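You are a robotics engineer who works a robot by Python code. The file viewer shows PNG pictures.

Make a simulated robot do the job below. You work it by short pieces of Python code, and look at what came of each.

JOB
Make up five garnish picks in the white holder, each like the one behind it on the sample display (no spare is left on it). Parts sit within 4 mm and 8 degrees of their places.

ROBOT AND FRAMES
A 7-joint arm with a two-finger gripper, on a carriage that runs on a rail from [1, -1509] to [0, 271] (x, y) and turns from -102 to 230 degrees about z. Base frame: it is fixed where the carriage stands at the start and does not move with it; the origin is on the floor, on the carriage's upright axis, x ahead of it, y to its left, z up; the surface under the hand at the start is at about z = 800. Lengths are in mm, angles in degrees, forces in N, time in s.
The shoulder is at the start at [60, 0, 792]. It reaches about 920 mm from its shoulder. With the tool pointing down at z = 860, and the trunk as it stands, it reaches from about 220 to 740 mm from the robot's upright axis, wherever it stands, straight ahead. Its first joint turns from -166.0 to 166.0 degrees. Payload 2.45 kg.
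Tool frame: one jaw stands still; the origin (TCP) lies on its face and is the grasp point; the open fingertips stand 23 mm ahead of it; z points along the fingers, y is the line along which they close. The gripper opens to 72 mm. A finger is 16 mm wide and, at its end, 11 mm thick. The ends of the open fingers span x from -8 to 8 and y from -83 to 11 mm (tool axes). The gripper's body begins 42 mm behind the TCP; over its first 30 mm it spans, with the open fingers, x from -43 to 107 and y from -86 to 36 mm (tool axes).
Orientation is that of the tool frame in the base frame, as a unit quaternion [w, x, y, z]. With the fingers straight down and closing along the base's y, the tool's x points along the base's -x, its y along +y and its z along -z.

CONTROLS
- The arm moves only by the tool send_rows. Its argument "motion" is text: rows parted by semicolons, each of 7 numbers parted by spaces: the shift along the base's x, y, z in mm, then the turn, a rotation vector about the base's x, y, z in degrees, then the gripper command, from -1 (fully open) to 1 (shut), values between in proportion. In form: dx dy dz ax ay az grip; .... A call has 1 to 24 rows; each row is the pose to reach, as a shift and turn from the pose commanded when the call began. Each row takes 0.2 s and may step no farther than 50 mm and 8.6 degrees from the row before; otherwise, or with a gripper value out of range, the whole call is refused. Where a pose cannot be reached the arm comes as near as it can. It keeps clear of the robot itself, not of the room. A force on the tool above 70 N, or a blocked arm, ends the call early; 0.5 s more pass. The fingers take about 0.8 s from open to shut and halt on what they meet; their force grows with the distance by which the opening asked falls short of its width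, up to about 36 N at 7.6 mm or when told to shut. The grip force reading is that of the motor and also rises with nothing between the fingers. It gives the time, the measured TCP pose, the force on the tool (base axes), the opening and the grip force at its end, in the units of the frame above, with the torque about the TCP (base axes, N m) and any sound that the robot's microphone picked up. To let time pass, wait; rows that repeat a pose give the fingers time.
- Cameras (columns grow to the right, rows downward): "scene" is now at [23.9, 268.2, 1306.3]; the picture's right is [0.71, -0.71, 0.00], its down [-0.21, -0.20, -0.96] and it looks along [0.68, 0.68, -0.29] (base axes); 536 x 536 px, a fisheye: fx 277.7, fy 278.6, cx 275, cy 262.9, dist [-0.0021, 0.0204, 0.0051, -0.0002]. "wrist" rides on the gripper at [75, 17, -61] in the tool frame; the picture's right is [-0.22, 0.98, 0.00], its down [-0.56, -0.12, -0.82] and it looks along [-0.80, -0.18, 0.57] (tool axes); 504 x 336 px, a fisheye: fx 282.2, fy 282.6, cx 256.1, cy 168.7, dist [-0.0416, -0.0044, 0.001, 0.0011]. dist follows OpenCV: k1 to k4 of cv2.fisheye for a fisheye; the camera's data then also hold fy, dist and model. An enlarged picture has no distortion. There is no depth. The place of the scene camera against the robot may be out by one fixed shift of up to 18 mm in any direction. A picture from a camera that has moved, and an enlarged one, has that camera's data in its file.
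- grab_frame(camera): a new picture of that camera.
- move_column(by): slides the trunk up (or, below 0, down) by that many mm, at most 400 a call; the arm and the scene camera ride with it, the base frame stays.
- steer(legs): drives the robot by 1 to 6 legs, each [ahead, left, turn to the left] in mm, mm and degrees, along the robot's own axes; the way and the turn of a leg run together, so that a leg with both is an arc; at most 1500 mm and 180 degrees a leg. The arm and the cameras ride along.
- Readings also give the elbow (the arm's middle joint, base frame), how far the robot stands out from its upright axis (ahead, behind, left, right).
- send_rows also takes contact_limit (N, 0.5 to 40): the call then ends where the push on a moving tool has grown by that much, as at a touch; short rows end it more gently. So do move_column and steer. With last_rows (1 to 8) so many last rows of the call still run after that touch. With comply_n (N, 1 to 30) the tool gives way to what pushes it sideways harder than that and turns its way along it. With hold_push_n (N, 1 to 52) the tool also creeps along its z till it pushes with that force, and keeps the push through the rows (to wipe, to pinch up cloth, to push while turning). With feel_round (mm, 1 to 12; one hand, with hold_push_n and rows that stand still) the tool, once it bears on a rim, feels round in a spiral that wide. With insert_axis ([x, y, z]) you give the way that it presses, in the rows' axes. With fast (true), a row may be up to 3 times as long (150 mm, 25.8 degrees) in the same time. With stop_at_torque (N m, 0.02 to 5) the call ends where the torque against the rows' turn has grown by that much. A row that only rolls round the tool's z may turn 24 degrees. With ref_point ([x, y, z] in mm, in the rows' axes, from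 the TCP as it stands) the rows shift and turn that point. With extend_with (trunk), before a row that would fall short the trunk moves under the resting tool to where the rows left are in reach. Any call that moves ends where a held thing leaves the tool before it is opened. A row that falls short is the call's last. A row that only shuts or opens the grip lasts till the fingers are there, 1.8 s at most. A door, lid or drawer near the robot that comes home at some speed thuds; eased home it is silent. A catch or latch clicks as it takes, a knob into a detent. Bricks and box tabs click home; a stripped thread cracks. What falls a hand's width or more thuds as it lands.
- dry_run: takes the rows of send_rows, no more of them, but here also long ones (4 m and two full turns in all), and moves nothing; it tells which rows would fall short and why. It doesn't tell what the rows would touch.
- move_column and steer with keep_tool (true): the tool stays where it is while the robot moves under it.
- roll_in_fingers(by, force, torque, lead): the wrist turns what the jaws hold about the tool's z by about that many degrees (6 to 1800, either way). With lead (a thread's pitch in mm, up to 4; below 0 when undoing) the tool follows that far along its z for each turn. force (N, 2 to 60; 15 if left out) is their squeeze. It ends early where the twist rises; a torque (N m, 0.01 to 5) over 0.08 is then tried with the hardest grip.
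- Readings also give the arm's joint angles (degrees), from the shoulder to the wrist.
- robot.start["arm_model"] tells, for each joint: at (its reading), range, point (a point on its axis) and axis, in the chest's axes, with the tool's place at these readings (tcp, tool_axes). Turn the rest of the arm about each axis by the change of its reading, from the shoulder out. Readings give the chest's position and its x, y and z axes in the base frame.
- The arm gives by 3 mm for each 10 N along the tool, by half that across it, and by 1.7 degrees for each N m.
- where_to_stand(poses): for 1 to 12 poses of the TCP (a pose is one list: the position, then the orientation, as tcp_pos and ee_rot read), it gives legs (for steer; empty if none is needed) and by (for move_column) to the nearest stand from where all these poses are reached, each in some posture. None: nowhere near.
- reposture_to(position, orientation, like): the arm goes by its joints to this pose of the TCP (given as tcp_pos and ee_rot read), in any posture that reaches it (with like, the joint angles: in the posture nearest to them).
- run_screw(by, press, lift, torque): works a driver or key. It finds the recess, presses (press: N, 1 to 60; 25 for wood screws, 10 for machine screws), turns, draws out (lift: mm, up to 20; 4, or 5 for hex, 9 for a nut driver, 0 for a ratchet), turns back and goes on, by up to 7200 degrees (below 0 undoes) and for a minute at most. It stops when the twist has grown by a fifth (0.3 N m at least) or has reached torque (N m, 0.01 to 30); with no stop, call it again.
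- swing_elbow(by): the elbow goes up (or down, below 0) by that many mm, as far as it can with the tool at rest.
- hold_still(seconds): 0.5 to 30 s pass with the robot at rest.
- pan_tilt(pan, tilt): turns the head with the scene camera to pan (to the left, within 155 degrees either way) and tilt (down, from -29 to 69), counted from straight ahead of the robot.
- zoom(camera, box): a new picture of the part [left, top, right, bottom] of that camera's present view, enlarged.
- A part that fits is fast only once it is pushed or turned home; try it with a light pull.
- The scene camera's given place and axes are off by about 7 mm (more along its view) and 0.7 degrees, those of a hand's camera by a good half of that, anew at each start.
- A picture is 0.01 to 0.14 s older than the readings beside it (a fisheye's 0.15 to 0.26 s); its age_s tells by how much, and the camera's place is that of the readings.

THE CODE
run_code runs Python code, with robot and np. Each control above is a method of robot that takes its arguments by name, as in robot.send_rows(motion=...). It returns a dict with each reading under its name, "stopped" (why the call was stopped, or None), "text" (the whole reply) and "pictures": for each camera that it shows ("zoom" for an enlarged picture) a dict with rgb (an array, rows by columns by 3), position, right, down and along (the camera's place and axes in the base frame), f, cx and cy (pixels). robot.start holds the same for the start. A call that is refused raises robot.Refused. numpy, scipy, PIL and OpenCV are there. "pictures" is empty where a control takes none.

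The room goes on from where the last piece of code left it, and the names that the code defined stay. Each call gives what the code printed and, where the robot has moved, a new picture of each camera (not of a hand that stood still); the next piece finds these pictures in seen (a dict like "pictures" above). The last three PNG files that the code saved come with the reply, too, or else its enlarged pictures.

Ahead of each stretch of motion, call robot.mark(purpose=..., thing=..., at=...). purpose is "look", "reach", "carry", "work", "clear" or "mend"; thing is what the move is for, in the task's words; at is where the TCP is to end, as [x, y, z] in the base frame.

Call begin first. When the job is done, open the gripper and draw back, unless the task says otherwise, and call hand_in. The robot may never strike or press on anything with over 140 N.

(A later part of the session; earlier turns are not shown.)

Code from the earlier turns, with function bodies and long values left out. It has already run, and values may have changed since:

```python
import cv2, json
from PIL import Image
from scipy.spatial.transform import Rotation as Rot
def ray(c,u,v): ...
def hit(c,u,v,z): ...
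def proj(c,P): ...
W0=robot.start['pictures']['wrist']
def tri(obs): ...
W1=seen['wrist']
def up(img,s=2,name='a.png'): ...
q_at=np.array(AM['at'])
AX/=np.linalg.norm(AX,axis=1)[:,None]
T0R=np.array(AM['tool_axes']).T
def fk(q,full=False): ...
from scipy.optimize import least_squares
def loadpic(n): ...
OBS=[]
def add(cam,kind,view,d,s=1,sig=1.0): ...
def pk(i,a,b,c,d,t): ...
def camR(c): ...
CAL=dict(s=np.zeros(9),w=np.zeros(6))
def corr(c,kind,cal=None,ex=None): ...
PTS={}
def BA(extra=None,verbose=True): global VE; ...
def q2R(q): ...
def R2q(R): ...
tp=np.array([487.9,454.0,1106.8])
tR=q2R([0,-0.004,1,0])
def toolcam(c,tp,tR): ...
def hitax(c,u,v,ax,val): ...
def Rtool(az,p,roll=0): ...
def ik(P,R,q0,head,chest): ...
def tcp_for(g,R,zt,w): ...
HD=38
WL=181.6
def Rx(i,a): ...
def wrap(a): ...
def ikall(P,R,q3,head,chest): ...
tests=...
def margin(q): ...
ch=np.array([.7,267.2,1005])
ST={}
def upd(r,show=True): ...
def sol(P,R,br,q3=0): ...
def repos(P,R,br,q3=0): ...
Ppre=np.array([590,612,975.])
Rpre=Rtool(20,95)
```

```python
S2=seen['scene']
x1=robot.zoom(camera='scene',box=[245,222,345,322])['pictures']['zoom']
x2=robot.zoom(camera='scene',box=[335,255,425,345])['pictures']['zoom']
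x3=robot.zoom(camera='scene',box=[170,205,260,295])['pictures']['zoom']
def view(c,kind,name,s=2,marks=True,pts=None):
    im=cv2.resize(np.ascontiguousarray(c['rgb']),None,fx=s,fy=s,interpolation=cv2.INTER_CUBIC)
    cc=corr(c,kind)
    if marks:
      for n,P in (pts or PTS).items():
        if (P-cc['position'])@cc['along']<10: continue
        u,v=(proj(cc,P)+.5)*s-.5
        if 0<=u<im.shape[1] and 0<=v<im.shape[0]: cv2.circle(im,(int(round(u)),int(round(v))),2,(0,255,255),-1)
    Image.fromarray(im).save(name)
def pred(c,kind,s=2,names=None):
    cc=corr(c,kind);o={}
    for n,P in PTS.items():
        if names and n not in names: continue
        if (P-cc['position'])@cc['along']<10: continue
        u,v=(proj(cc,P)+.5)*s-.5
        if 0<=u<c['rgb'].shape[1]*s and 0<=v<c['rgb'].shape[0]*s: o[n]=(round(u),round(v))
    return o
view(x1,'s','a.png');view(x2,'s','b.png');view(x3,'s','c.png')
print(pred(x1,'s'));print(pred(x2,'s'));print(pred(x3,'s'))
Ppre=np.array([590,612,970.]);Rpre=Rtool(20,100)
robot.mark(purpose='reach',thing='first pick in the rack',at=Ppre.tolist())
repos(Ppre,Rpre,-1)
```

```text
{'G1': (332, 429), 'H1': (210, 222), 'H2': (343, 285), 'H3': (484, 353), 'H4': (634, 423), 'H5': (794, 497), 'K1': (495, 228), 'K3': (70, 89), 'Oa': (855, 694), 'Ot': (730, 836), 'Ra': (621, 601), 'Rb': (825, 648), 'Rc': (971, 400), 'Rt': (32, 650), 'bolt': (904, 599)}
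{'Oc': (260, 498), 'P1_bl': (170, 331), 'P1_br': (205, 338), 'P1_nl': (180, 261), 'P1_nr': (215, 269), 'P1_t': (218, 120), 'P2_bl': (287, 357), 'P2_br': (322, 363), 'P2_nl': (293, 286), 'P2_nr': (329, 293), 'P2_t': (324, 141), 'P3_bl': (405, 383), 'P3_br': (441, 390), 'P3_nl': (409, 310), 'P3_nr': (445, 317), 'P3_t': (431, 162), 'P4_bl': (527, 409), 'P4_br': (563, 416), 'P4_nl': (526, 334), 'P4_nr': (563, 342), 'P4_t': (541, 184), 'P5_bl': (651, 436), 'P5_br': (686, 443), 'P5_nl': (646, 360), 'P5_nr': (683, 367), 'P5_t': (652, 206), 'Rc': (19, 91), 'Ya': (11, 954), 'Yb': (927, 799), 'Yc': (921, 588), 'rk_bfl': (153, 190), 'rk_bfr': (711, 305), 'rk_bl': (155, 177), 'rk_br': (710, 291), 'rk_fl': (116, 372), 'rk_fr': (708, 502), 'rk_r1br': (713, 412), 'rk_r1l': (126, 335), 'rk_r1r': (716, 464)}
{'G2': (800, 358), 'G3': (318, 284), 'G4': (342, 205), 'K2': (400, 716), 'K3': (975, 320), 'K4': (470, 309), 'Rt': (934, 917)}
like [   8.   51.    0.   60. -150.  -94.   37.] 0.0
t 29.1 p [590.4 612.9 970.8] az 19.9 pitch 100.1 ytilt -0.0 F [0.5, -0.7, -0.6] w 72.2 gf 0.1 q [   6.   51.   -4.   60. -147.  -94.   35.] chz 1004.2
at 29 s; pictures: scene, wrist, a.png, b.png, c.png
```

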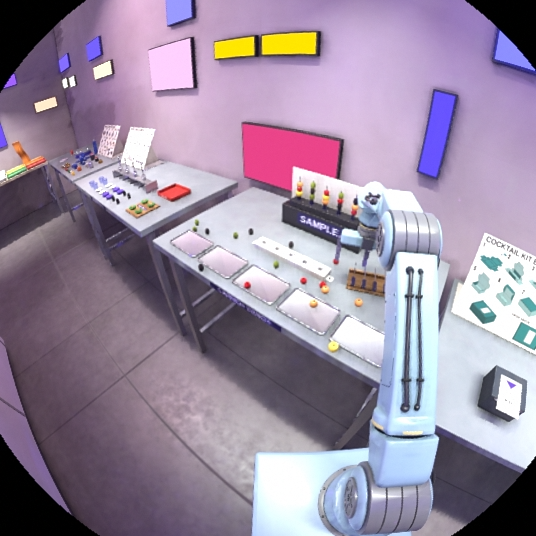

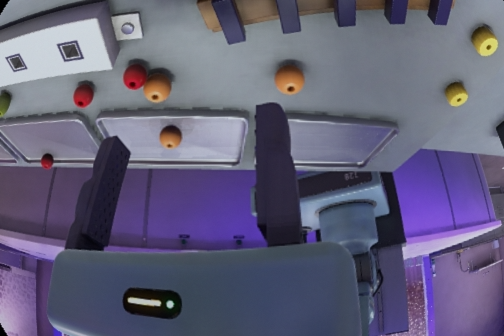

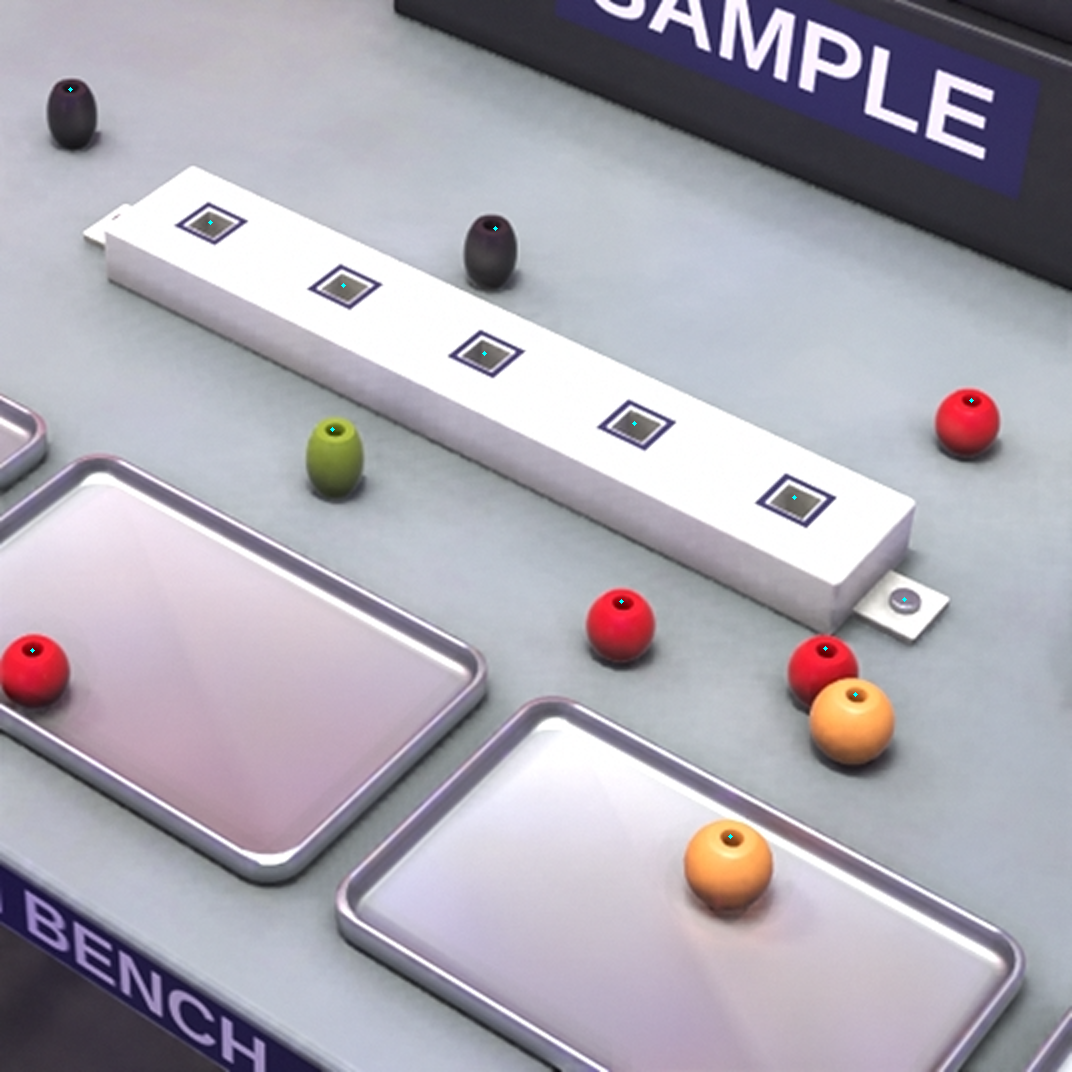

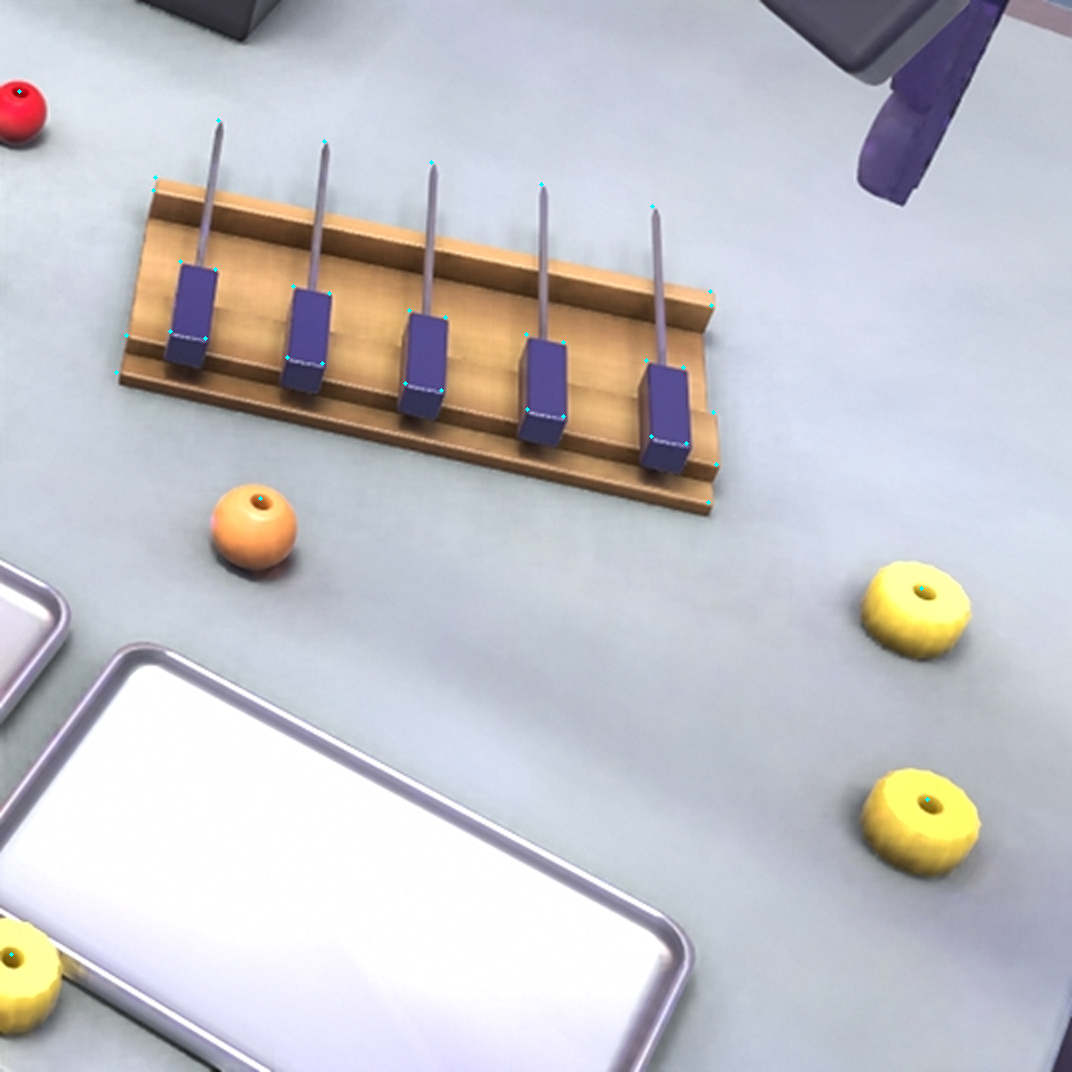

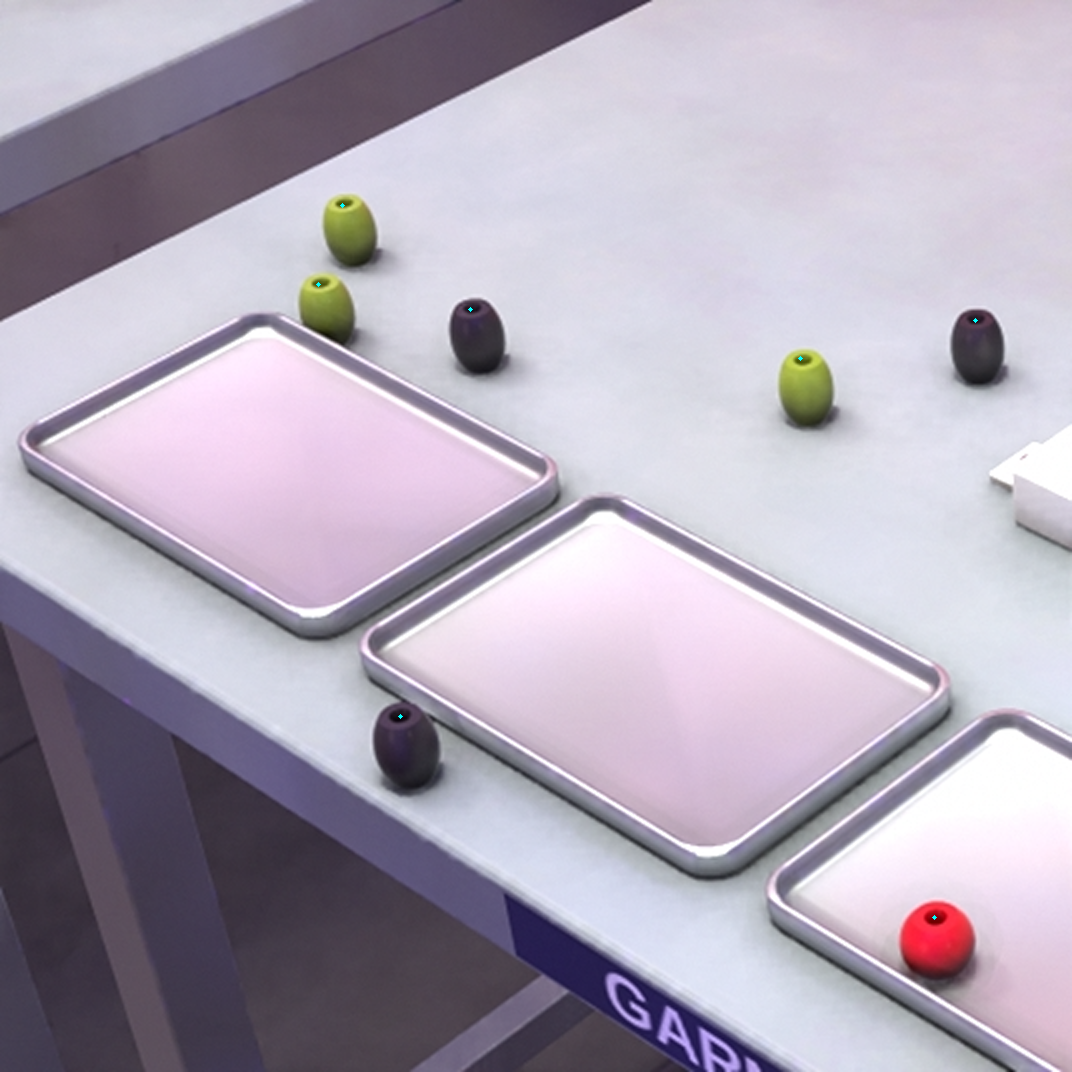

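```python
add(x1,'s','S2',dict(G1=(334,430),H1=(212,223),H2=(345,286),H3=(487,354),H4=(636,425),H5=(796,500),K1=(491,224),K3=(71,87),Oa=(855,695),Ot=(730,837),Ra=(621,602),Rb=(826,649),Rc=(971,400),Rt=(33,649),bolt=(905,600)),2)
add(x2,'s','S2',{**pk(1,(171,333),(207,340),(181,263),(217,270),(220,122)),**pk(2,(287,359),(324,366),(294,288),(331,295),(326,143)),**pk(3,(406,386),(444,393),(411,313),(448,320),(434,164)),**pk(4,(528,412),(566,420),(529,338),(567,345),(544,187)),**pk(5,(652,440),(690,448),(649,364),(687,371),(656,209)),'Oc':(261,501),'Yb':(930,804),'Yc':(925,592),'Ya':(12,957)},2)
add(x3,'s','S2',dict(G2=(803,357),G3=(321,282),G4=(345,202),K2=(401,715),K3=(977,319),K4=(474,307),Rt=(936,917)),2)
def wz(box): return robot.zoom(camera='wrist',box=box)['pictures']['zoom']
def sz(box): return robot.zoom(camera='scene',box=box)['pictures']['zoom']
v1=wz([0,0,190,170]);v2=wz([190,0,330,110]);v3=wz([330,0,504,130])
view(v1,'w','a.png');view(v2,'w','b.png');view(v3,'w','c.png')
print(pred(v1,'w'));print(pred(v2,'w'));print(pred(v3,'w'))
```

```text
{'G1': (276, 824), 'H3': (43, 643), 'H4': (316, 671), 'H5': (554, 692), 'Oa': (811, 848), 'Ot': (847, 949), 'P1_bl': (951, 734), 'P1_br': (983, 729), 'P1_nl': (908, 611), 'P1_nr': (949, 600), 'Ra': (626, 844), 'Rb': (757, 816), 'Rc': (265, 63), 'Rt': (534, 989), 'bolt': (722, 672), 'rk_bfl': (764, 356), 'rk_bl': (737, 289), 'rk_fl': (916, 700), 'rk_r1l': (908, 695)}
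{'Oc': (708, 696), 'P1_bl': (281, 313), 'P1_br': (395, 292), 'P2_bl': (676, 205), 'P2_br': (799, 181), 'rk_fl': (155, 187), 'rk_r1l': (123, 168)}
{'P2_br': (25, 750), 'P2_nr': (19, 600), 'P3_bl': (116, 723), 'P3_br': (156, 719), 'P3_nl': (133, 561), 'P3_nr': (186, 552), 'P4_bl': (258, 689), 'P4_br': (301, 683), 'P4_nl': (314, 511), 'P4_nr': (374, 494), 'P5_bl': (412, 653), 'P5_br': (458, 648), 'P5_nl': (520, 447), 'P5_nr': (588, 433), 'Yb': (431, 892), 'Yc': (639, 680), 'rk_fr': (470, 597), 'rk_r1br': (606, 421), 'rk_r1r': (517, 562)}
at 29 s; pictures: a.png, b.png, c.png
```

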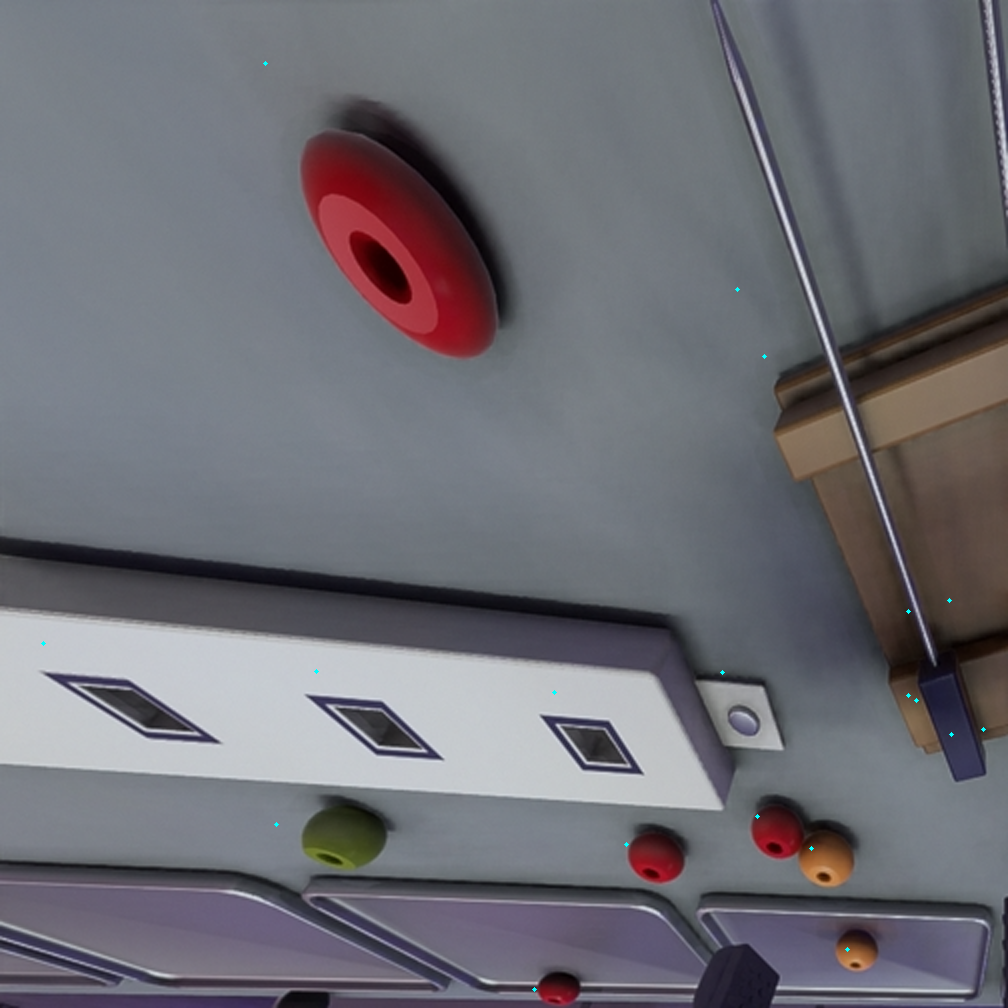

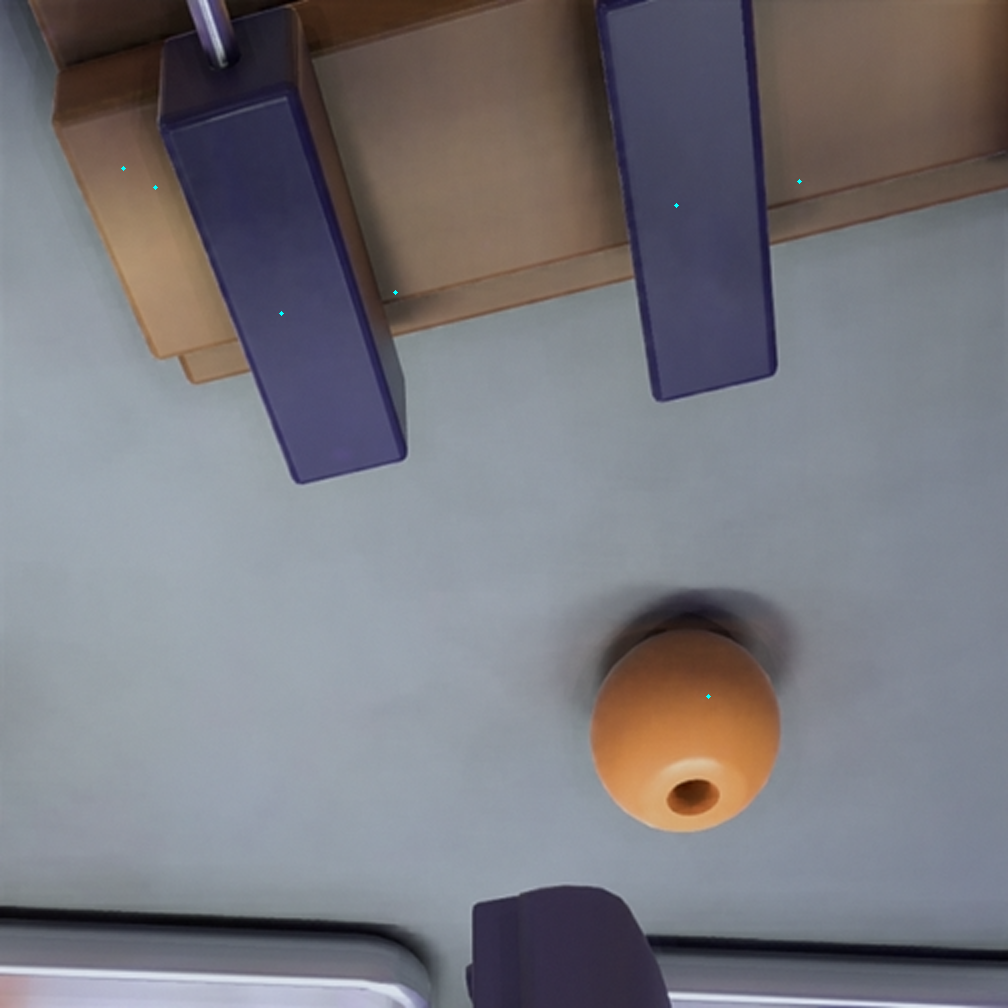

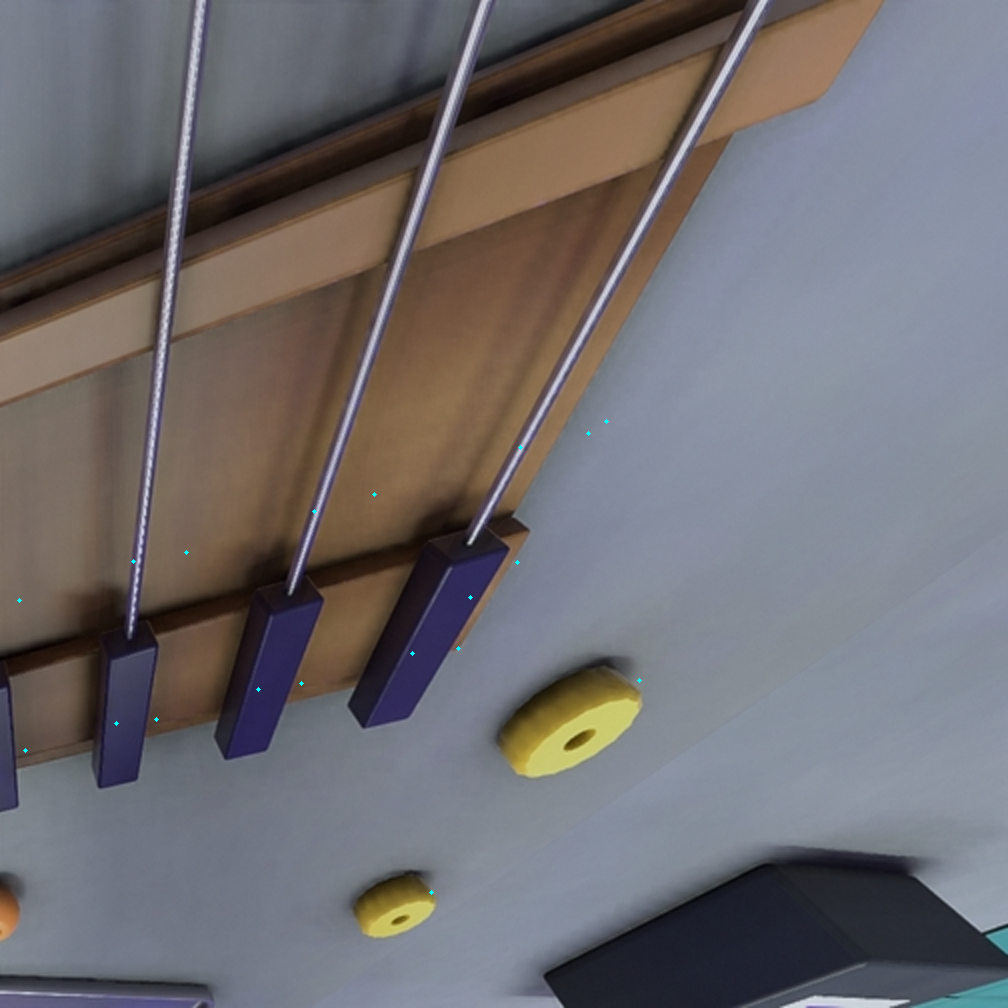

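```python
add(v1,'w','W2',dict(Rc=(381,267),H3=(133,708),H4=(375,727),H5=(592,745),bolt=(743,720),G1=(329,859),Ra=(652,872),Rb=(775,847),Oa=(823,876),Ot=(855,965),P1_bl=(955,781),P1_br=(986,775),P1_nl=(920,684),P1_nr=(957,674),rk_bl=(775,431),rk_bfl=(799,479)),2,1.5)
add(v2,'w','W2',dict(P1_bl=(296,485),P1_br=(408,459),P1_nl=(164,130),P1_nr=(296,93),P2_bl=(656,403),P2_br=(778,374),Oc=(693,797),rk_r1l=(157,359)),2,2)
add(v3,'w','W2',dict(P3_bl=(99,788),P3_br=(138,780),P3_nl=(105,660),P3_nr=(157,645),P4_bl=(224,759),P4_br=(267,751),P4_nl=(270,614),P4_nr=(323,599),P5_bl=(362,728),P5_br=(409,718),P5_nl=(450,566),P5_nr=(510,549),Yc=(579,740),Yb=(401,920),rk_bfr=(818,100),rk_r1br=(529,530)),2,1.5)
import inspect
def BA(extra=None,verbose=True,wsig=6):
    from scipy.sparse import lil_matrix
    cnt={}
    for o in OBS: cnt.setdefault(o[0],set()).add(o[3])
    names=sorted(n for n in cnt if len(cnt[n])>1);obs=[o for o in OBS if o[0] in names];views=sorted({o[3] for o in obs})
    X=np.array([PTS[n] if n in PTS else tri([(corr(o[1],o[2]),o[4],o[5]) for o in obs if o[0]==n])[0] for n in names])
    ni={n:i for i,n in enumerate(names)};vi={v:i for i,v in enumerate(views)}
    cams={}
    for o in obs: cams.setdefault(id(o[1]),[]).append(o)
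    G=[(L[0][1],L[0][2],vi[L[0][3]],np.array([ni[o[0]] for o in L]),np.array([o[4:6] for o in L]),np.array([o[6] for o in L]),L) for L in cams.values()]
    def f(x,det=False):
        cs,cw=x[:9],x[9:15];E=x[15:15+6*len(views)].reshape(-1,6);X=x[15+6*len(views):].reshape(-1,3)
        r=[];D=[]
        for cam,kind,k,idx,uv,sg,L in G:
            c=corr(cam,kind,cs if kind=='s' else cw,E[k])
            if c.get('model')=='fisheye': pr=np.array([proj(c,P) for P in X[idx]])
            else:
                Y=(X[idx]-c['position'])@camR(c);pr=np.array([c['cx'],c['cy']])+c['f']*Y[:,:2]/Y[:,2:]
            e=(pr-uv)/sg[:,None];r.append(e.ravel())
            if det: D+=[(o[0],o[3],ee) for o,ee in zip(L,e)]
        if det: return D
        r+= [cs[:3]/5,cs[3:6]/0.5,cs[6:]/10,cw[:3]/wsig,cw[3:]/0.5,(E/np.array([.7,.7,.7,.1,.1,.1])).ravel()]
        if extra: r.append(np.array(extra({n:X[i] for n,i in ni.items()},cw)))
        return np.concatenate(r)
    x0=np.concatenate([CAL['s'],CAL['w'],np.concatenate([VE.get(v,np.zeros(6)) for v in views]),X.ravel()])
    s=least_squares(f,x0,loss='soft_l1',f_scale=2,x_scale='jac',max_nfev=40)
    x=s.x;CAL['s']=x[:9];CAL['w']=x[9:15]
    VE.update({v:x[15+6*i:21+6*i] for v,i in vi.items()})
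    X=x[15+6*len(views):].reshape(-1,3)
    for n,i in ni.items(): PTS[n]=X[i].copy()
    D=f(x,True)
    if verbose:
        sd=np.sqrt(np.diag(np.linalg.inv(s.jac.T@s.jac)))
        print('cal s',np.round(CAL['s'],2).tolist(),'\nw',np.round(CAL['w'],2).tolist(),'sd',np.round(sd[9:15],2).tolist(),'rms',np.sqrt(np.mean([e@e for _,_,e in D])))
        print('views',{v:np.round(e,2).tolist() for v,e in VE.items()})
        print('worst',[(n,v,np.round(e,1).tolist()) for n,v,e in sorted(D,key=lambda d:-d[2]@d[2])[:6]])
BA()
for n,P in PTS.items():
    if n[0] in 'HGKORY' or n[:2] in('P1','P5','rk'): print(n,P,round(np.hypot(P[0]+.5,P[1]-267.7)))
for c,tp_,tR_ in ((W0,np.array([490.4,183.1,1106.0]),q2R([0,.001,1,0])),(W1,tp,tR),(v1,ST['p'],ST['R'])):
    t=toolcam(c,tp_,tR_);print(t['position'],np.round(camR(t).T,4).tolist(),toolcam(corr(c,'w'),tp_,tR_)['position'])
```

```text
cal s [2.05, -2.81, 7.52, 0.47, -0.31, -0.75, 5.22, -8.3, -5.59] 
w [-0.95, -2.55, -10.63, 0.04, -0.01, 0.45] sd [0.87, 4.95, 3.05, 0.15, 0.17, 0.12] rms 0.6490934803771695
views {'S0': [-0.06, -0.01, 0.38, 0.02, -0.0, 0.02], 'S1': [0.01, 0.01, -0.18, 0.02, 0.03, -0.0], 'W0': [-0.24, -0.12, -0.11, 0.03, -0.02, -0.0], 'W1': [0.17, 0.13, 0.13, -0.02, -0.02, 0.03], 'S2': [0.08, -0.03, -0.22, -0.02, -0.04, -0.05], 'W2': [0.04, 0.02, 0.01, -0.01, 0.04, -0.01]}
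worst [('K1', 'W1', [0.9, 3.7]), ('Rc', 'W1', [0.4, 2.7]), ('K1', 'S2', [1.7, 1.0]), ('P3_nl', 'W2', [1.9, -0.3]), ('H3', 'S0', [-1.5, -0.5]), ('rk_fl', 'S1', [-0.5, -1.5])]
G1 [507.3 874.9 870.9] 792
G2 [ 550.  1109.   869.6] 1005
G3 [ 475.2 1276.6  870.9] 1115
G4 [ 515.  1312.   872.1] 1165
H1 [570.9 979.3 871.2] 913
H2 [570.7 919.6 871.5] 867
H3 [570.7 860.  871. ] 823
H4 [570.5 800.2 871.1] 781
H5 [570.6 740.2 871.4] 741
K1 [631.3 899.9 871.5] 894
K2 [ 334.9 1064.7  871.3] 865
K3 [ 603.2 1075.1  872.6] 1008
K4 [ 496.5 1218.7  872.8] 1073
Oa [508.9 682.2 868.3] 657
Oc [523.5 571.7 869. ] 606
Ot [434.7 679.4 872.5] 599
P1_bl [568.8 623.4 872.9] 671
P1_br [572.5 613.3 873.1] 669
P1_nl [601.2 635.3 872.9] 705
P1_nr [605.1 624.8 872.9] 703
P1_t [684.1 659.6 866.7] 789
P5_bl [617.8 488.3 872.8] 656
P5_br [621.5 478.5 872.9] 657
P5_nl [650.4 500.3 872.4] 691
P5_nr [654.3 490.  872.6] 691
P5_t [732.  524.2 867.6] 776
Ra [502.1 759.4 865.5] 703
Rb [522.7 700.  865.9] 679
Rc [656.1 723.  866. ] 799
Rt [371.5 882.1 869.9] 718
Ya [343.  556.2 862.5] 449
Yb [539.4 384.4 863.2] 552
Yc [616.8 406.2 863.1] 633
rk_bfl [637.6 661.2 864.9] 750
rk_bfr [698.4 493.4 865. ] 734
rk_bl [644.4 663.7 864.7] 757
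rk_br [704.5 495.5 865.4] 741
rk_fl [565.1 635.7 849.8] 675
rk_fr [624.3 466.7 852.6] 656
rk_r1br [654.8 477.2 860.4] 688
rk_r1l [572.  637.5 860.6] 682
rk_r1r [633.4 469.5 860. ] 665
[ 74.9  17.1 -60.2] [[-0.2166, 0.9762, 0.0007], [-0.5596, -0.1237, -0.8195], [-0.7999, -0.1779, 0.5731]] [ 85.1  18.3 -64.2]
[ 74.5  18.2 -58.1] [[-0.218, 0.976, 0.0005], [-0.5601, -0.1247, -0.8189], [-0.7992, -0.1788, 0.5739]] [ 84.6  19.5 -62.1]
[ 75.7  18.1 -58.4] [[-0.2192, 0.9757, 0.0019], [-0.5616, -0.1246, -0.818], [-0.7978, -0.1803, 0.5752]] [ 85.8  19.4 -62.5]
at 29 s; pictures: none, as the robot has not moved
```

```python
f1=wz([226,85,310,169]);f2=wz([60,120,160,250]);f3=sz([320,215,410,305])
up(f1['rgb'],2,'a.png');up(f2['rgb'],2,'b.png')
fp={}
for i,(x,y,z) in enumerate([(x,y,z) for x in(-8,8) for y in (0,11,-72.2,-83.2) for z in (23,0)]): fp[i]=ST['p']+ST['R']@[x,y,z]
view(f1,'w','a.png',pts=fp);view(f2,'w','b.png',pts=fp);view(f3,'s','c.png',pts=fp)
```

```text
at 29 s; pictures: a.png, b.png, c.png
```

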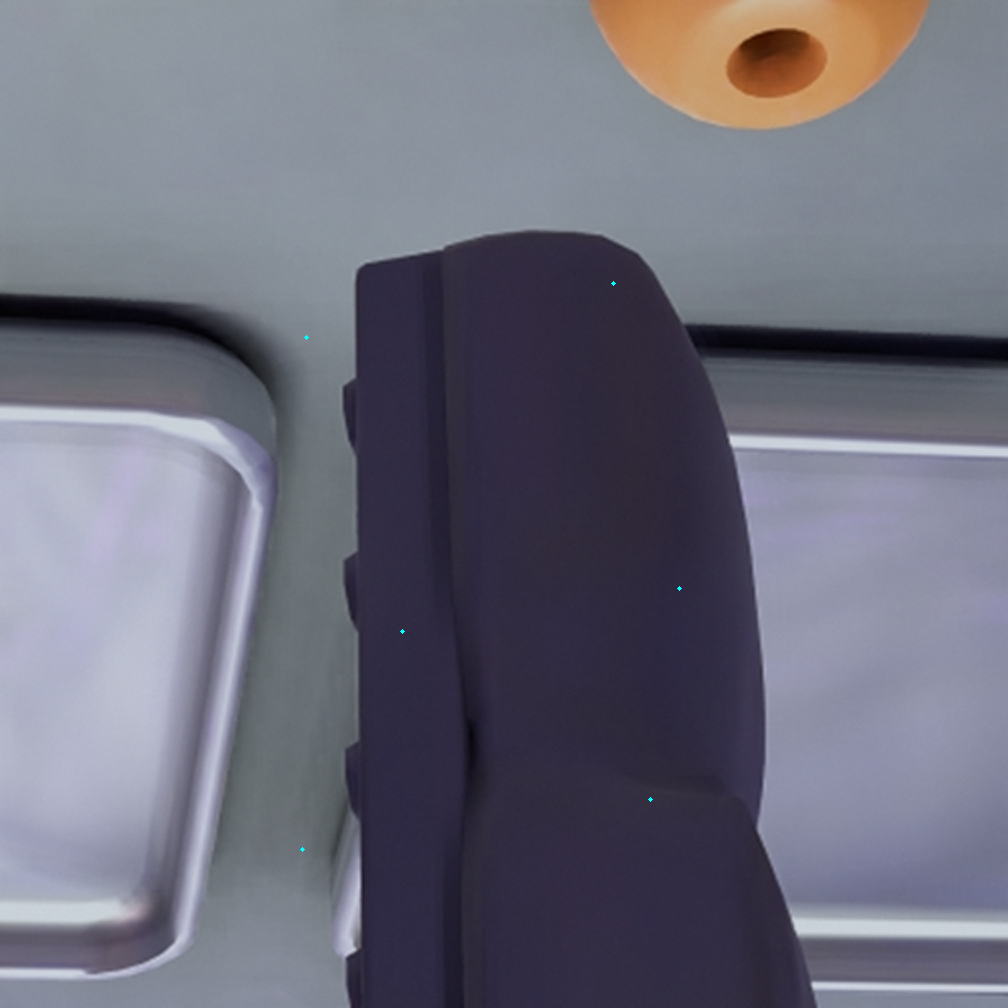

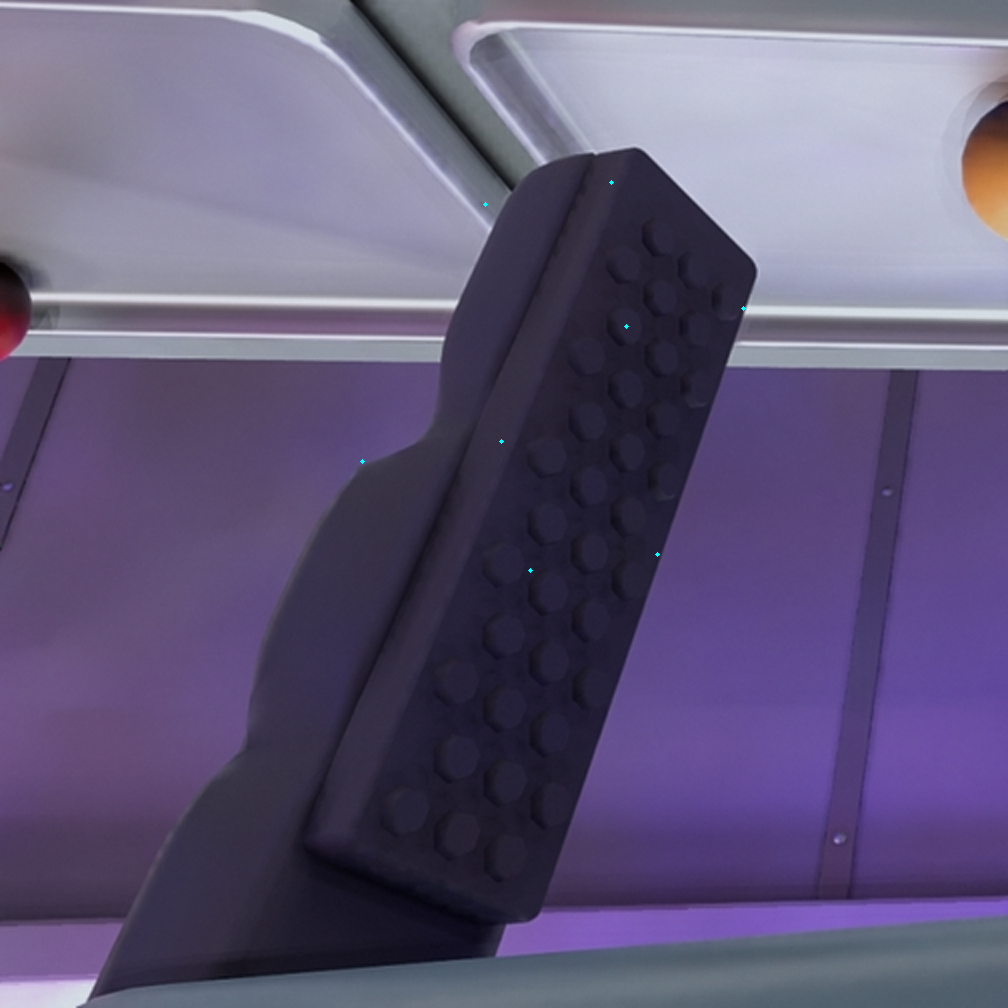

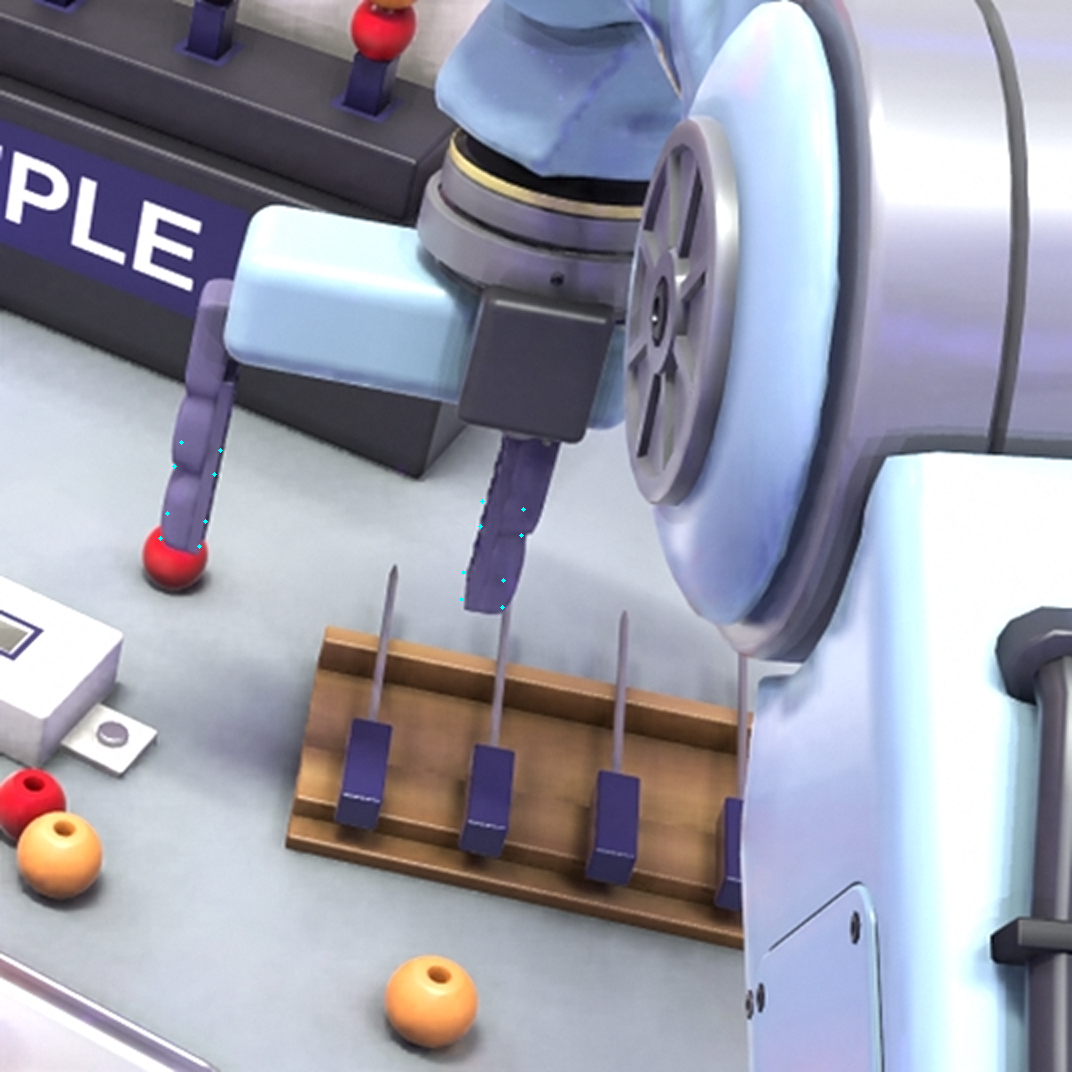

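```python
RCN=np.mean([camR(toolcam(c,tp_,tR_)) for c,tp_,tR_ in ((W0,np.zeros(3),q2R([0,.001,1,0])),(W1,tp,tR),(v1,ST['p'],ST['R']))],0)
U_,_,V_=np.linalg.svd(RCN);RCN=U_@V_
def tcam(c,pos,rv=None):
    rv=CAL['w'][3:] if rv is None else rv
    R=RCN@Rot.from_rotvec(np.radians(rv)).as_matrix();d=dict(c);d.update(position=np.array(pos),right=R[:,0],down=R[:,1],along=R[:,2]);return d
def h2(u,v): return np.array([(u+.5)/2-.5,(v+.5)/2-.5])
def ff(x):
    pos,hw,zr,z2,z3=x[:3],x[3],x[4],x[5],x[6];a,b=tcam(f1,pos),tcam(f2,pos);g=0.3
    return np.concatenate([proj(a,[hw,g,23])-h2(357,265),proj(a,[hw,g,z2])-h2(362,1000),proj(b,[hw,-72.2-g,23])-h2(640,145),proj(b,[-hw,-72.2-g,23])-h2(760,268),proj(b,[hw,-72.2-g,zr])-h2(350,852),proj(b,[-hw,-72.2-g,zr])-h2(533,925),[(hw-8)/0.1,(z3-0)]])
s=least_squares(ff,[85,18,-64,8,-29,-5,0]);print(s.x,s.fun)
CAMT=s.x[:3]
print('implied cal',RCN.T@(CAMT-np.array([75,17.4,-60.5])))
```

```text
[ 85.7  17.7 -65.8   7.7 -31.4  -9.4   0. ] [-0.2 -0.2 -0.1  0.   0.   0.4  1.1  0.3 -1.6 -1.7  1.4  1.6 -3.4  0. ]
implied cal [ -2.   -1.8 -11.7]
at 29 s; pictures: none, as the robot has not moved
```

```python
CIMP=RCN.T@(CAMT-np.array([75,17.4,-60.5]))
def ex(P,cw):
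    r=list((cw[:3]-CIMP)/0.7)
    H=np.array([P['H%d'%i] for i in range(1,6)]);r+=list((H[:,2]-H[:,2].mean())/0.1)+list((H[:-2]-2*H[1:-1]+H[2:]).ravel()/0.1)
    T=np.array([P['P%d_%s'%(i,k)][2] for i in range(1,6) for k in('bl','br','nl','nr')]);r+=list((T-T.mean())/0.3)
    return r
BA(ex)
for n,P in PTS.items():
    if n[0] in 'HGKORY' or n[:2] in('P1','P5','rk'): print(n,P,end='; ')
from scipy.spatial.transform import Slerp
CMD={'p':Ppre.copy(),'R':Rpre.copy(),'w':72.}
def gcmd(w): return float(np.clip(1-w/36.,-1,1))
def mkrows(wps,vmax=45,amax=7.5,ease=True,hold=0):
    """wps: list of (p,R,w); smooth path through them"""
    P=[CMD['p']]+[np.array(w[0],float) for w in wps];Rs=[CMD['R']]+[w[1] for w in wps];W=[CMD['w']]+[w[2] for w in wps]
    L=[max(np.linalg.norm(P[i+1]-P[i])/vmax,np.degrees(Rot.from_matrix(Rs[i+1]@Rs[i].T).magnitude())/amax,1e-3) for i in range(len(wps))]
    S=np.concatenate([[0],np.cumsum(L)]);T=S[-1]
    if ease and T>1.2:
        n=int(np.ceil(T+1.3));st=np.ones(n);st[0]=.5;st[-1]=.3
        if n>3: st[-2]=.7
        while (st*T/st.sum()).max()>1.0: st=np.insert(st,1,1.)
        ss=np.cumsum(st)*T/st.sum()
    else:
        n=max(1,int(np.ceil(T-1e-6)));ss=np.arange(1,n+1)*T/n
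    sl=Slerp(S,Rot.from_matrix(np.array(Rs)));out=[]
    for s in np.minimum(ss,T):
        out.append((np.array([np.interp(s,S,[p[k] for p in P]) for k in range(3)]),sl(s).as_matrix(),np.interp(s,S,W)))
    return out+[out[-1]]*hold
def fmt(rows):
    return '; '.join(' '.join('%.2f'%v for v in list(p-CMD['p'])+list(np.degrees(Rot.from_matrix(R@CMD['R'].T).as_rotvec())))+' %.3f'%gcmd(w) for p,R,w in rows)
def send(rows,check=True,**kw):
    assert len(rows)<=24,len(rows)
    m=fmt(rows)
    if check:
        d=robot.dry_run(motion=m)
        if not okdry(d): print('DRY:',d['text']);raise Exception('dry run')
    r=upd(robot.send_rows(motion=m,**kw))
    if r['stopped']: CMD.update(p=ST['p'].copy(),R=ST['R'].copy(),w=rows[-1][2])
    else: CMD.update(p=rows[-1][0].copy(),R=rows[-1][1].copy(),w=rows[-1][2])
    return r
def go(*wps,vmax=45,amax=7.5,ease=True,hold=0,check=True,**kw): return send(mkrows(wps,vmax,amax,ease,hold),check,**kw)
def pickgeo(i):
    b=(PTS['P%d_bl'%i]+PTS['P%d_br'%i])/2;n=(PTS['P%d_nl'%i]+PTS['P%d_nr'%i])/2;t=PTS['P%d_t'%i]
    d=(t-b)[:2];d/=np.linalg.norm(d);return b,n,t,np.degrees(np.arctan2(d[1],d[0]))
print()
for i in range(1,6):
    b,n,t,az=pickgeo(i);print(i,b,n,t,round(az,1),np.linalg.norm(n-b).round(1),np.linalg.norm((t-b)[:2]).round(1))
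b,n,t,az=pickgeo(1);nd=np.array([np.cos(np.radians(az)),np.sin(np.radians(az)),0])
g=n-5*nd-[0,0,6];Rg=Rtool(az,115);Pg=tcp_for(g,Rg,17,12+2*3.5)
print(Pg,sol(Pg,Rg,-1),sol(Pg+[0,0,22],Rg,-1))
print(robot.dry_run(motion=fmt(mkrows([(Pg+[0,0,22],Rg,19),(Pg,Rg,19)]))))
```

```text
cal s [2.67, -2.25, 7.41, 0.52, -0.35, -0.82, 3.99, -8.44, -4.13] 
w [-1.51, -1.74, -11.55, -0.02, 0.04, 0.44] sd [0.57, 0.66, 0.6, 0.13, 0.14, 0.11] rms 0.6589449481033413
views {'S0': [-0.01, -0.08, 0.39, 0.02, -0.0, 0.02], 'S1': [0.02, 0.15, -0.24, 0.02, 0.03, -0.01], 'W0': [-0.15, -0.16, -0.1, 0.02, -0.03, -0.0], 'W1': [0.15, 0.43, 0.1, -0.02, -0.01, 0.02], 'S2': [0.0, -0.11, -0.16, -0.02, -0.04, -0.04], 'W2': [-0.02, -0.22, 0.02, 0.01, 0.05, -0.0]}
worst [('K1', 'W1', [0.9, 3.7]), ('Rc', 'W1', [0.4, 2.7]), ('K1', 'S2', [1.7, 1.0]), ('P3_nl', 'W2', [1.9, -0.2]), ('H3', 'S0', [-1.5, -0.8]), ('rk_fl', 'S1', [-0.5, -1.5])]
G1 [507.  875.5 871.7]; G2 [ 549.7 1110.3  870.4]; G3 [ 474.6 1278.3  871.5]; G4 [ 514.5 1313.8  872.7]; H1 [570.5 980.2 872.2]; H2 [570.5 920.4 872.2]; H3 [570.5 860.5 872.2]; H4 [570.5 800.6 872.2]; H5 [570.5 740.7 872.2]; K1 [631.2 900.6 872.5]; K2 [ 334.2 1065.6  871.8]; K3 [ 603.  1076.3  873.4]; K4 [ 496.  1220.2  873.4]; Oa [508.7 682.4 869.2]; Oc [523.5 571.7 870. ]; Ot [434.5 679.5 873.3]; P1_bl [568.9 623.6 873.8]; P1_br [572.6 613.5 873.9]; P1_nl [601.3 635.5 873.8]; P1_nr [605.2 625.  873.8]; P1_t [684.3 660.  867.8]; P5_bl [618.1 488.4 873.8]; P5_br [621.9 478.6 873.8]; P5_nl [650.6 500.5 873.7]; P5_nr [654.6 490.1 873.7]; P5_t [732.4 524.5 868.8]; Ra [501.9 759.7 866.4]; Rb [522.5 700.3 866.8]; Rc [656.2 723.4 867. ]; Rt [370.9 882.5 870.6]; Ya [342.7 556.  863.3]; Yb [539.6 384.3 864.2]; Yc [617.1 406.2 864.1]; rk_bfl [637.7 661.6 865.9]; rk_bfr [698.8 493.5 866.1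]; rk_bl [644.6 664.1 865.7]; rk_br [704.9 495.7 866.5]; rk_fl [565.1 635.9 850.8]; rk_fr [624.5 466.7 853.6]; rk_r1br [655.1 477.3 861.4]; rk_r1l [572.1 637.7 861.5]; rk_r1r [633.6 469.5 861. ]; 
1 [570.8 618.6 873.9] [603.3 630.3 873.8] [684.3 660.  867.8] 20.0 34.6 120.8
2 [583.1 584.7 873.9] [615.6 596.6 873.8] [695.5 625.8 868.8] 20.1 34.5 119.6
3 [595.5 551.  873.8] [628.  562.9 873.8] [708.  592.1 868.7] 20.1 34.6 119.7
4 [607.8 517.1 873.8] [640.3 529.1 873.7] [720.1 558.2 868.9] 20.1 34.7 119.6
5 [620.  483.5 873.8] [652.6 495.3 873.7] [732.4 524.5 868.8] 20.0 34.7 119.7
[608.6 622.1 883.2] (array([   8.8,   71.7,    0. ,   33.3, -133.2, -123.9,   51.5]), np.float64(3.125374057618354e-11)) (array([   8.8,   70.6,    0. ,   31.8, -130.6, -128. ,   54.2]), np.float64(2.2767545583778922e-12))
{'stopped': None, 'text': 'every row is in reach', 'every row is in reach': '', 'pictures': {}}
at 29 s; pictures: scene, wrist
```

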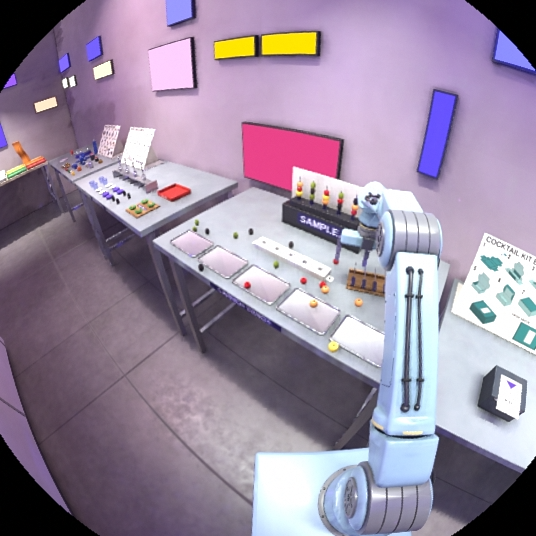

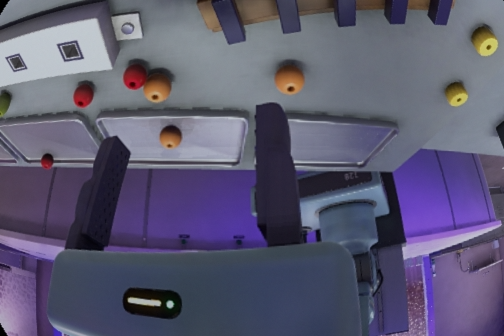

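```python
def okdry(d): return d['text'].strip().startswith('every row is in reach')
def pickpose(i,th=116,gap=3.0):
    b,n,t,az=pickgeo(i);nd=np.array([np.cos(np.radians(az)),np.sin(np.radians(az)),0])
    g=n-5*nd-[0,0,6];Rg=Rtool(az,th);return tcp_for(g,Rg,17,12+2*gap),Rg
Pg,Rg=pickpose(1)
robot.mark(purpose='reach',thing='first pick in the rack',at=Pg.tolist())
go((Pg+[0,0,20],Rg,19),vmax=30,amax=5)
def ftpts(w=None):
    w=ST['r']['grip_width'] if w is None else w
    return {i:ST['p']+ST['R']@[x,y,z] for i,(x,y,z) in enumerate([(x,y,23) for x in(-8,8) for y in (0,-w)])}
a1=wz([170,10,330,170]);view(a1,'w','a.png');print(pred(a1,'w'))
print(toolcam(a1,ST['p'],ST['R'])['position'],ST['p']-CMD['p'])
```

```text
t 30.5 p [609.6 621.8 903.2] az 19.9 pitch 115.9 ytilt 0.0 F [-0.1, -0.3, 0.0] w 18.6 gf 0.1 q [   9.   73.    1.   28. -129. -132.   58.] chz 1004.2   joints allow a turn about the tool's z of: [120.0, -240.0]
{'Oc': (793, 829), 'P1_bl': (453, 768), 'P1_br': (555, 752), 'P1_nl': (342, 644), 'P1_nr': (475, 619), 'P2_bl': (803, 709), 'P2_br': (914, 690), 'P2_nl': (785, 560), 'P2_nr': (935, 532), 'Ya': (633, 1004), 'rk_fl': (315, 581), 'rk_r1l': (306, 649)}
[ 76.9  17.2 -60.3] [ 0.9 -0.9  0.1]
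at 30 s; pictures: scene, wrist, a.png
```

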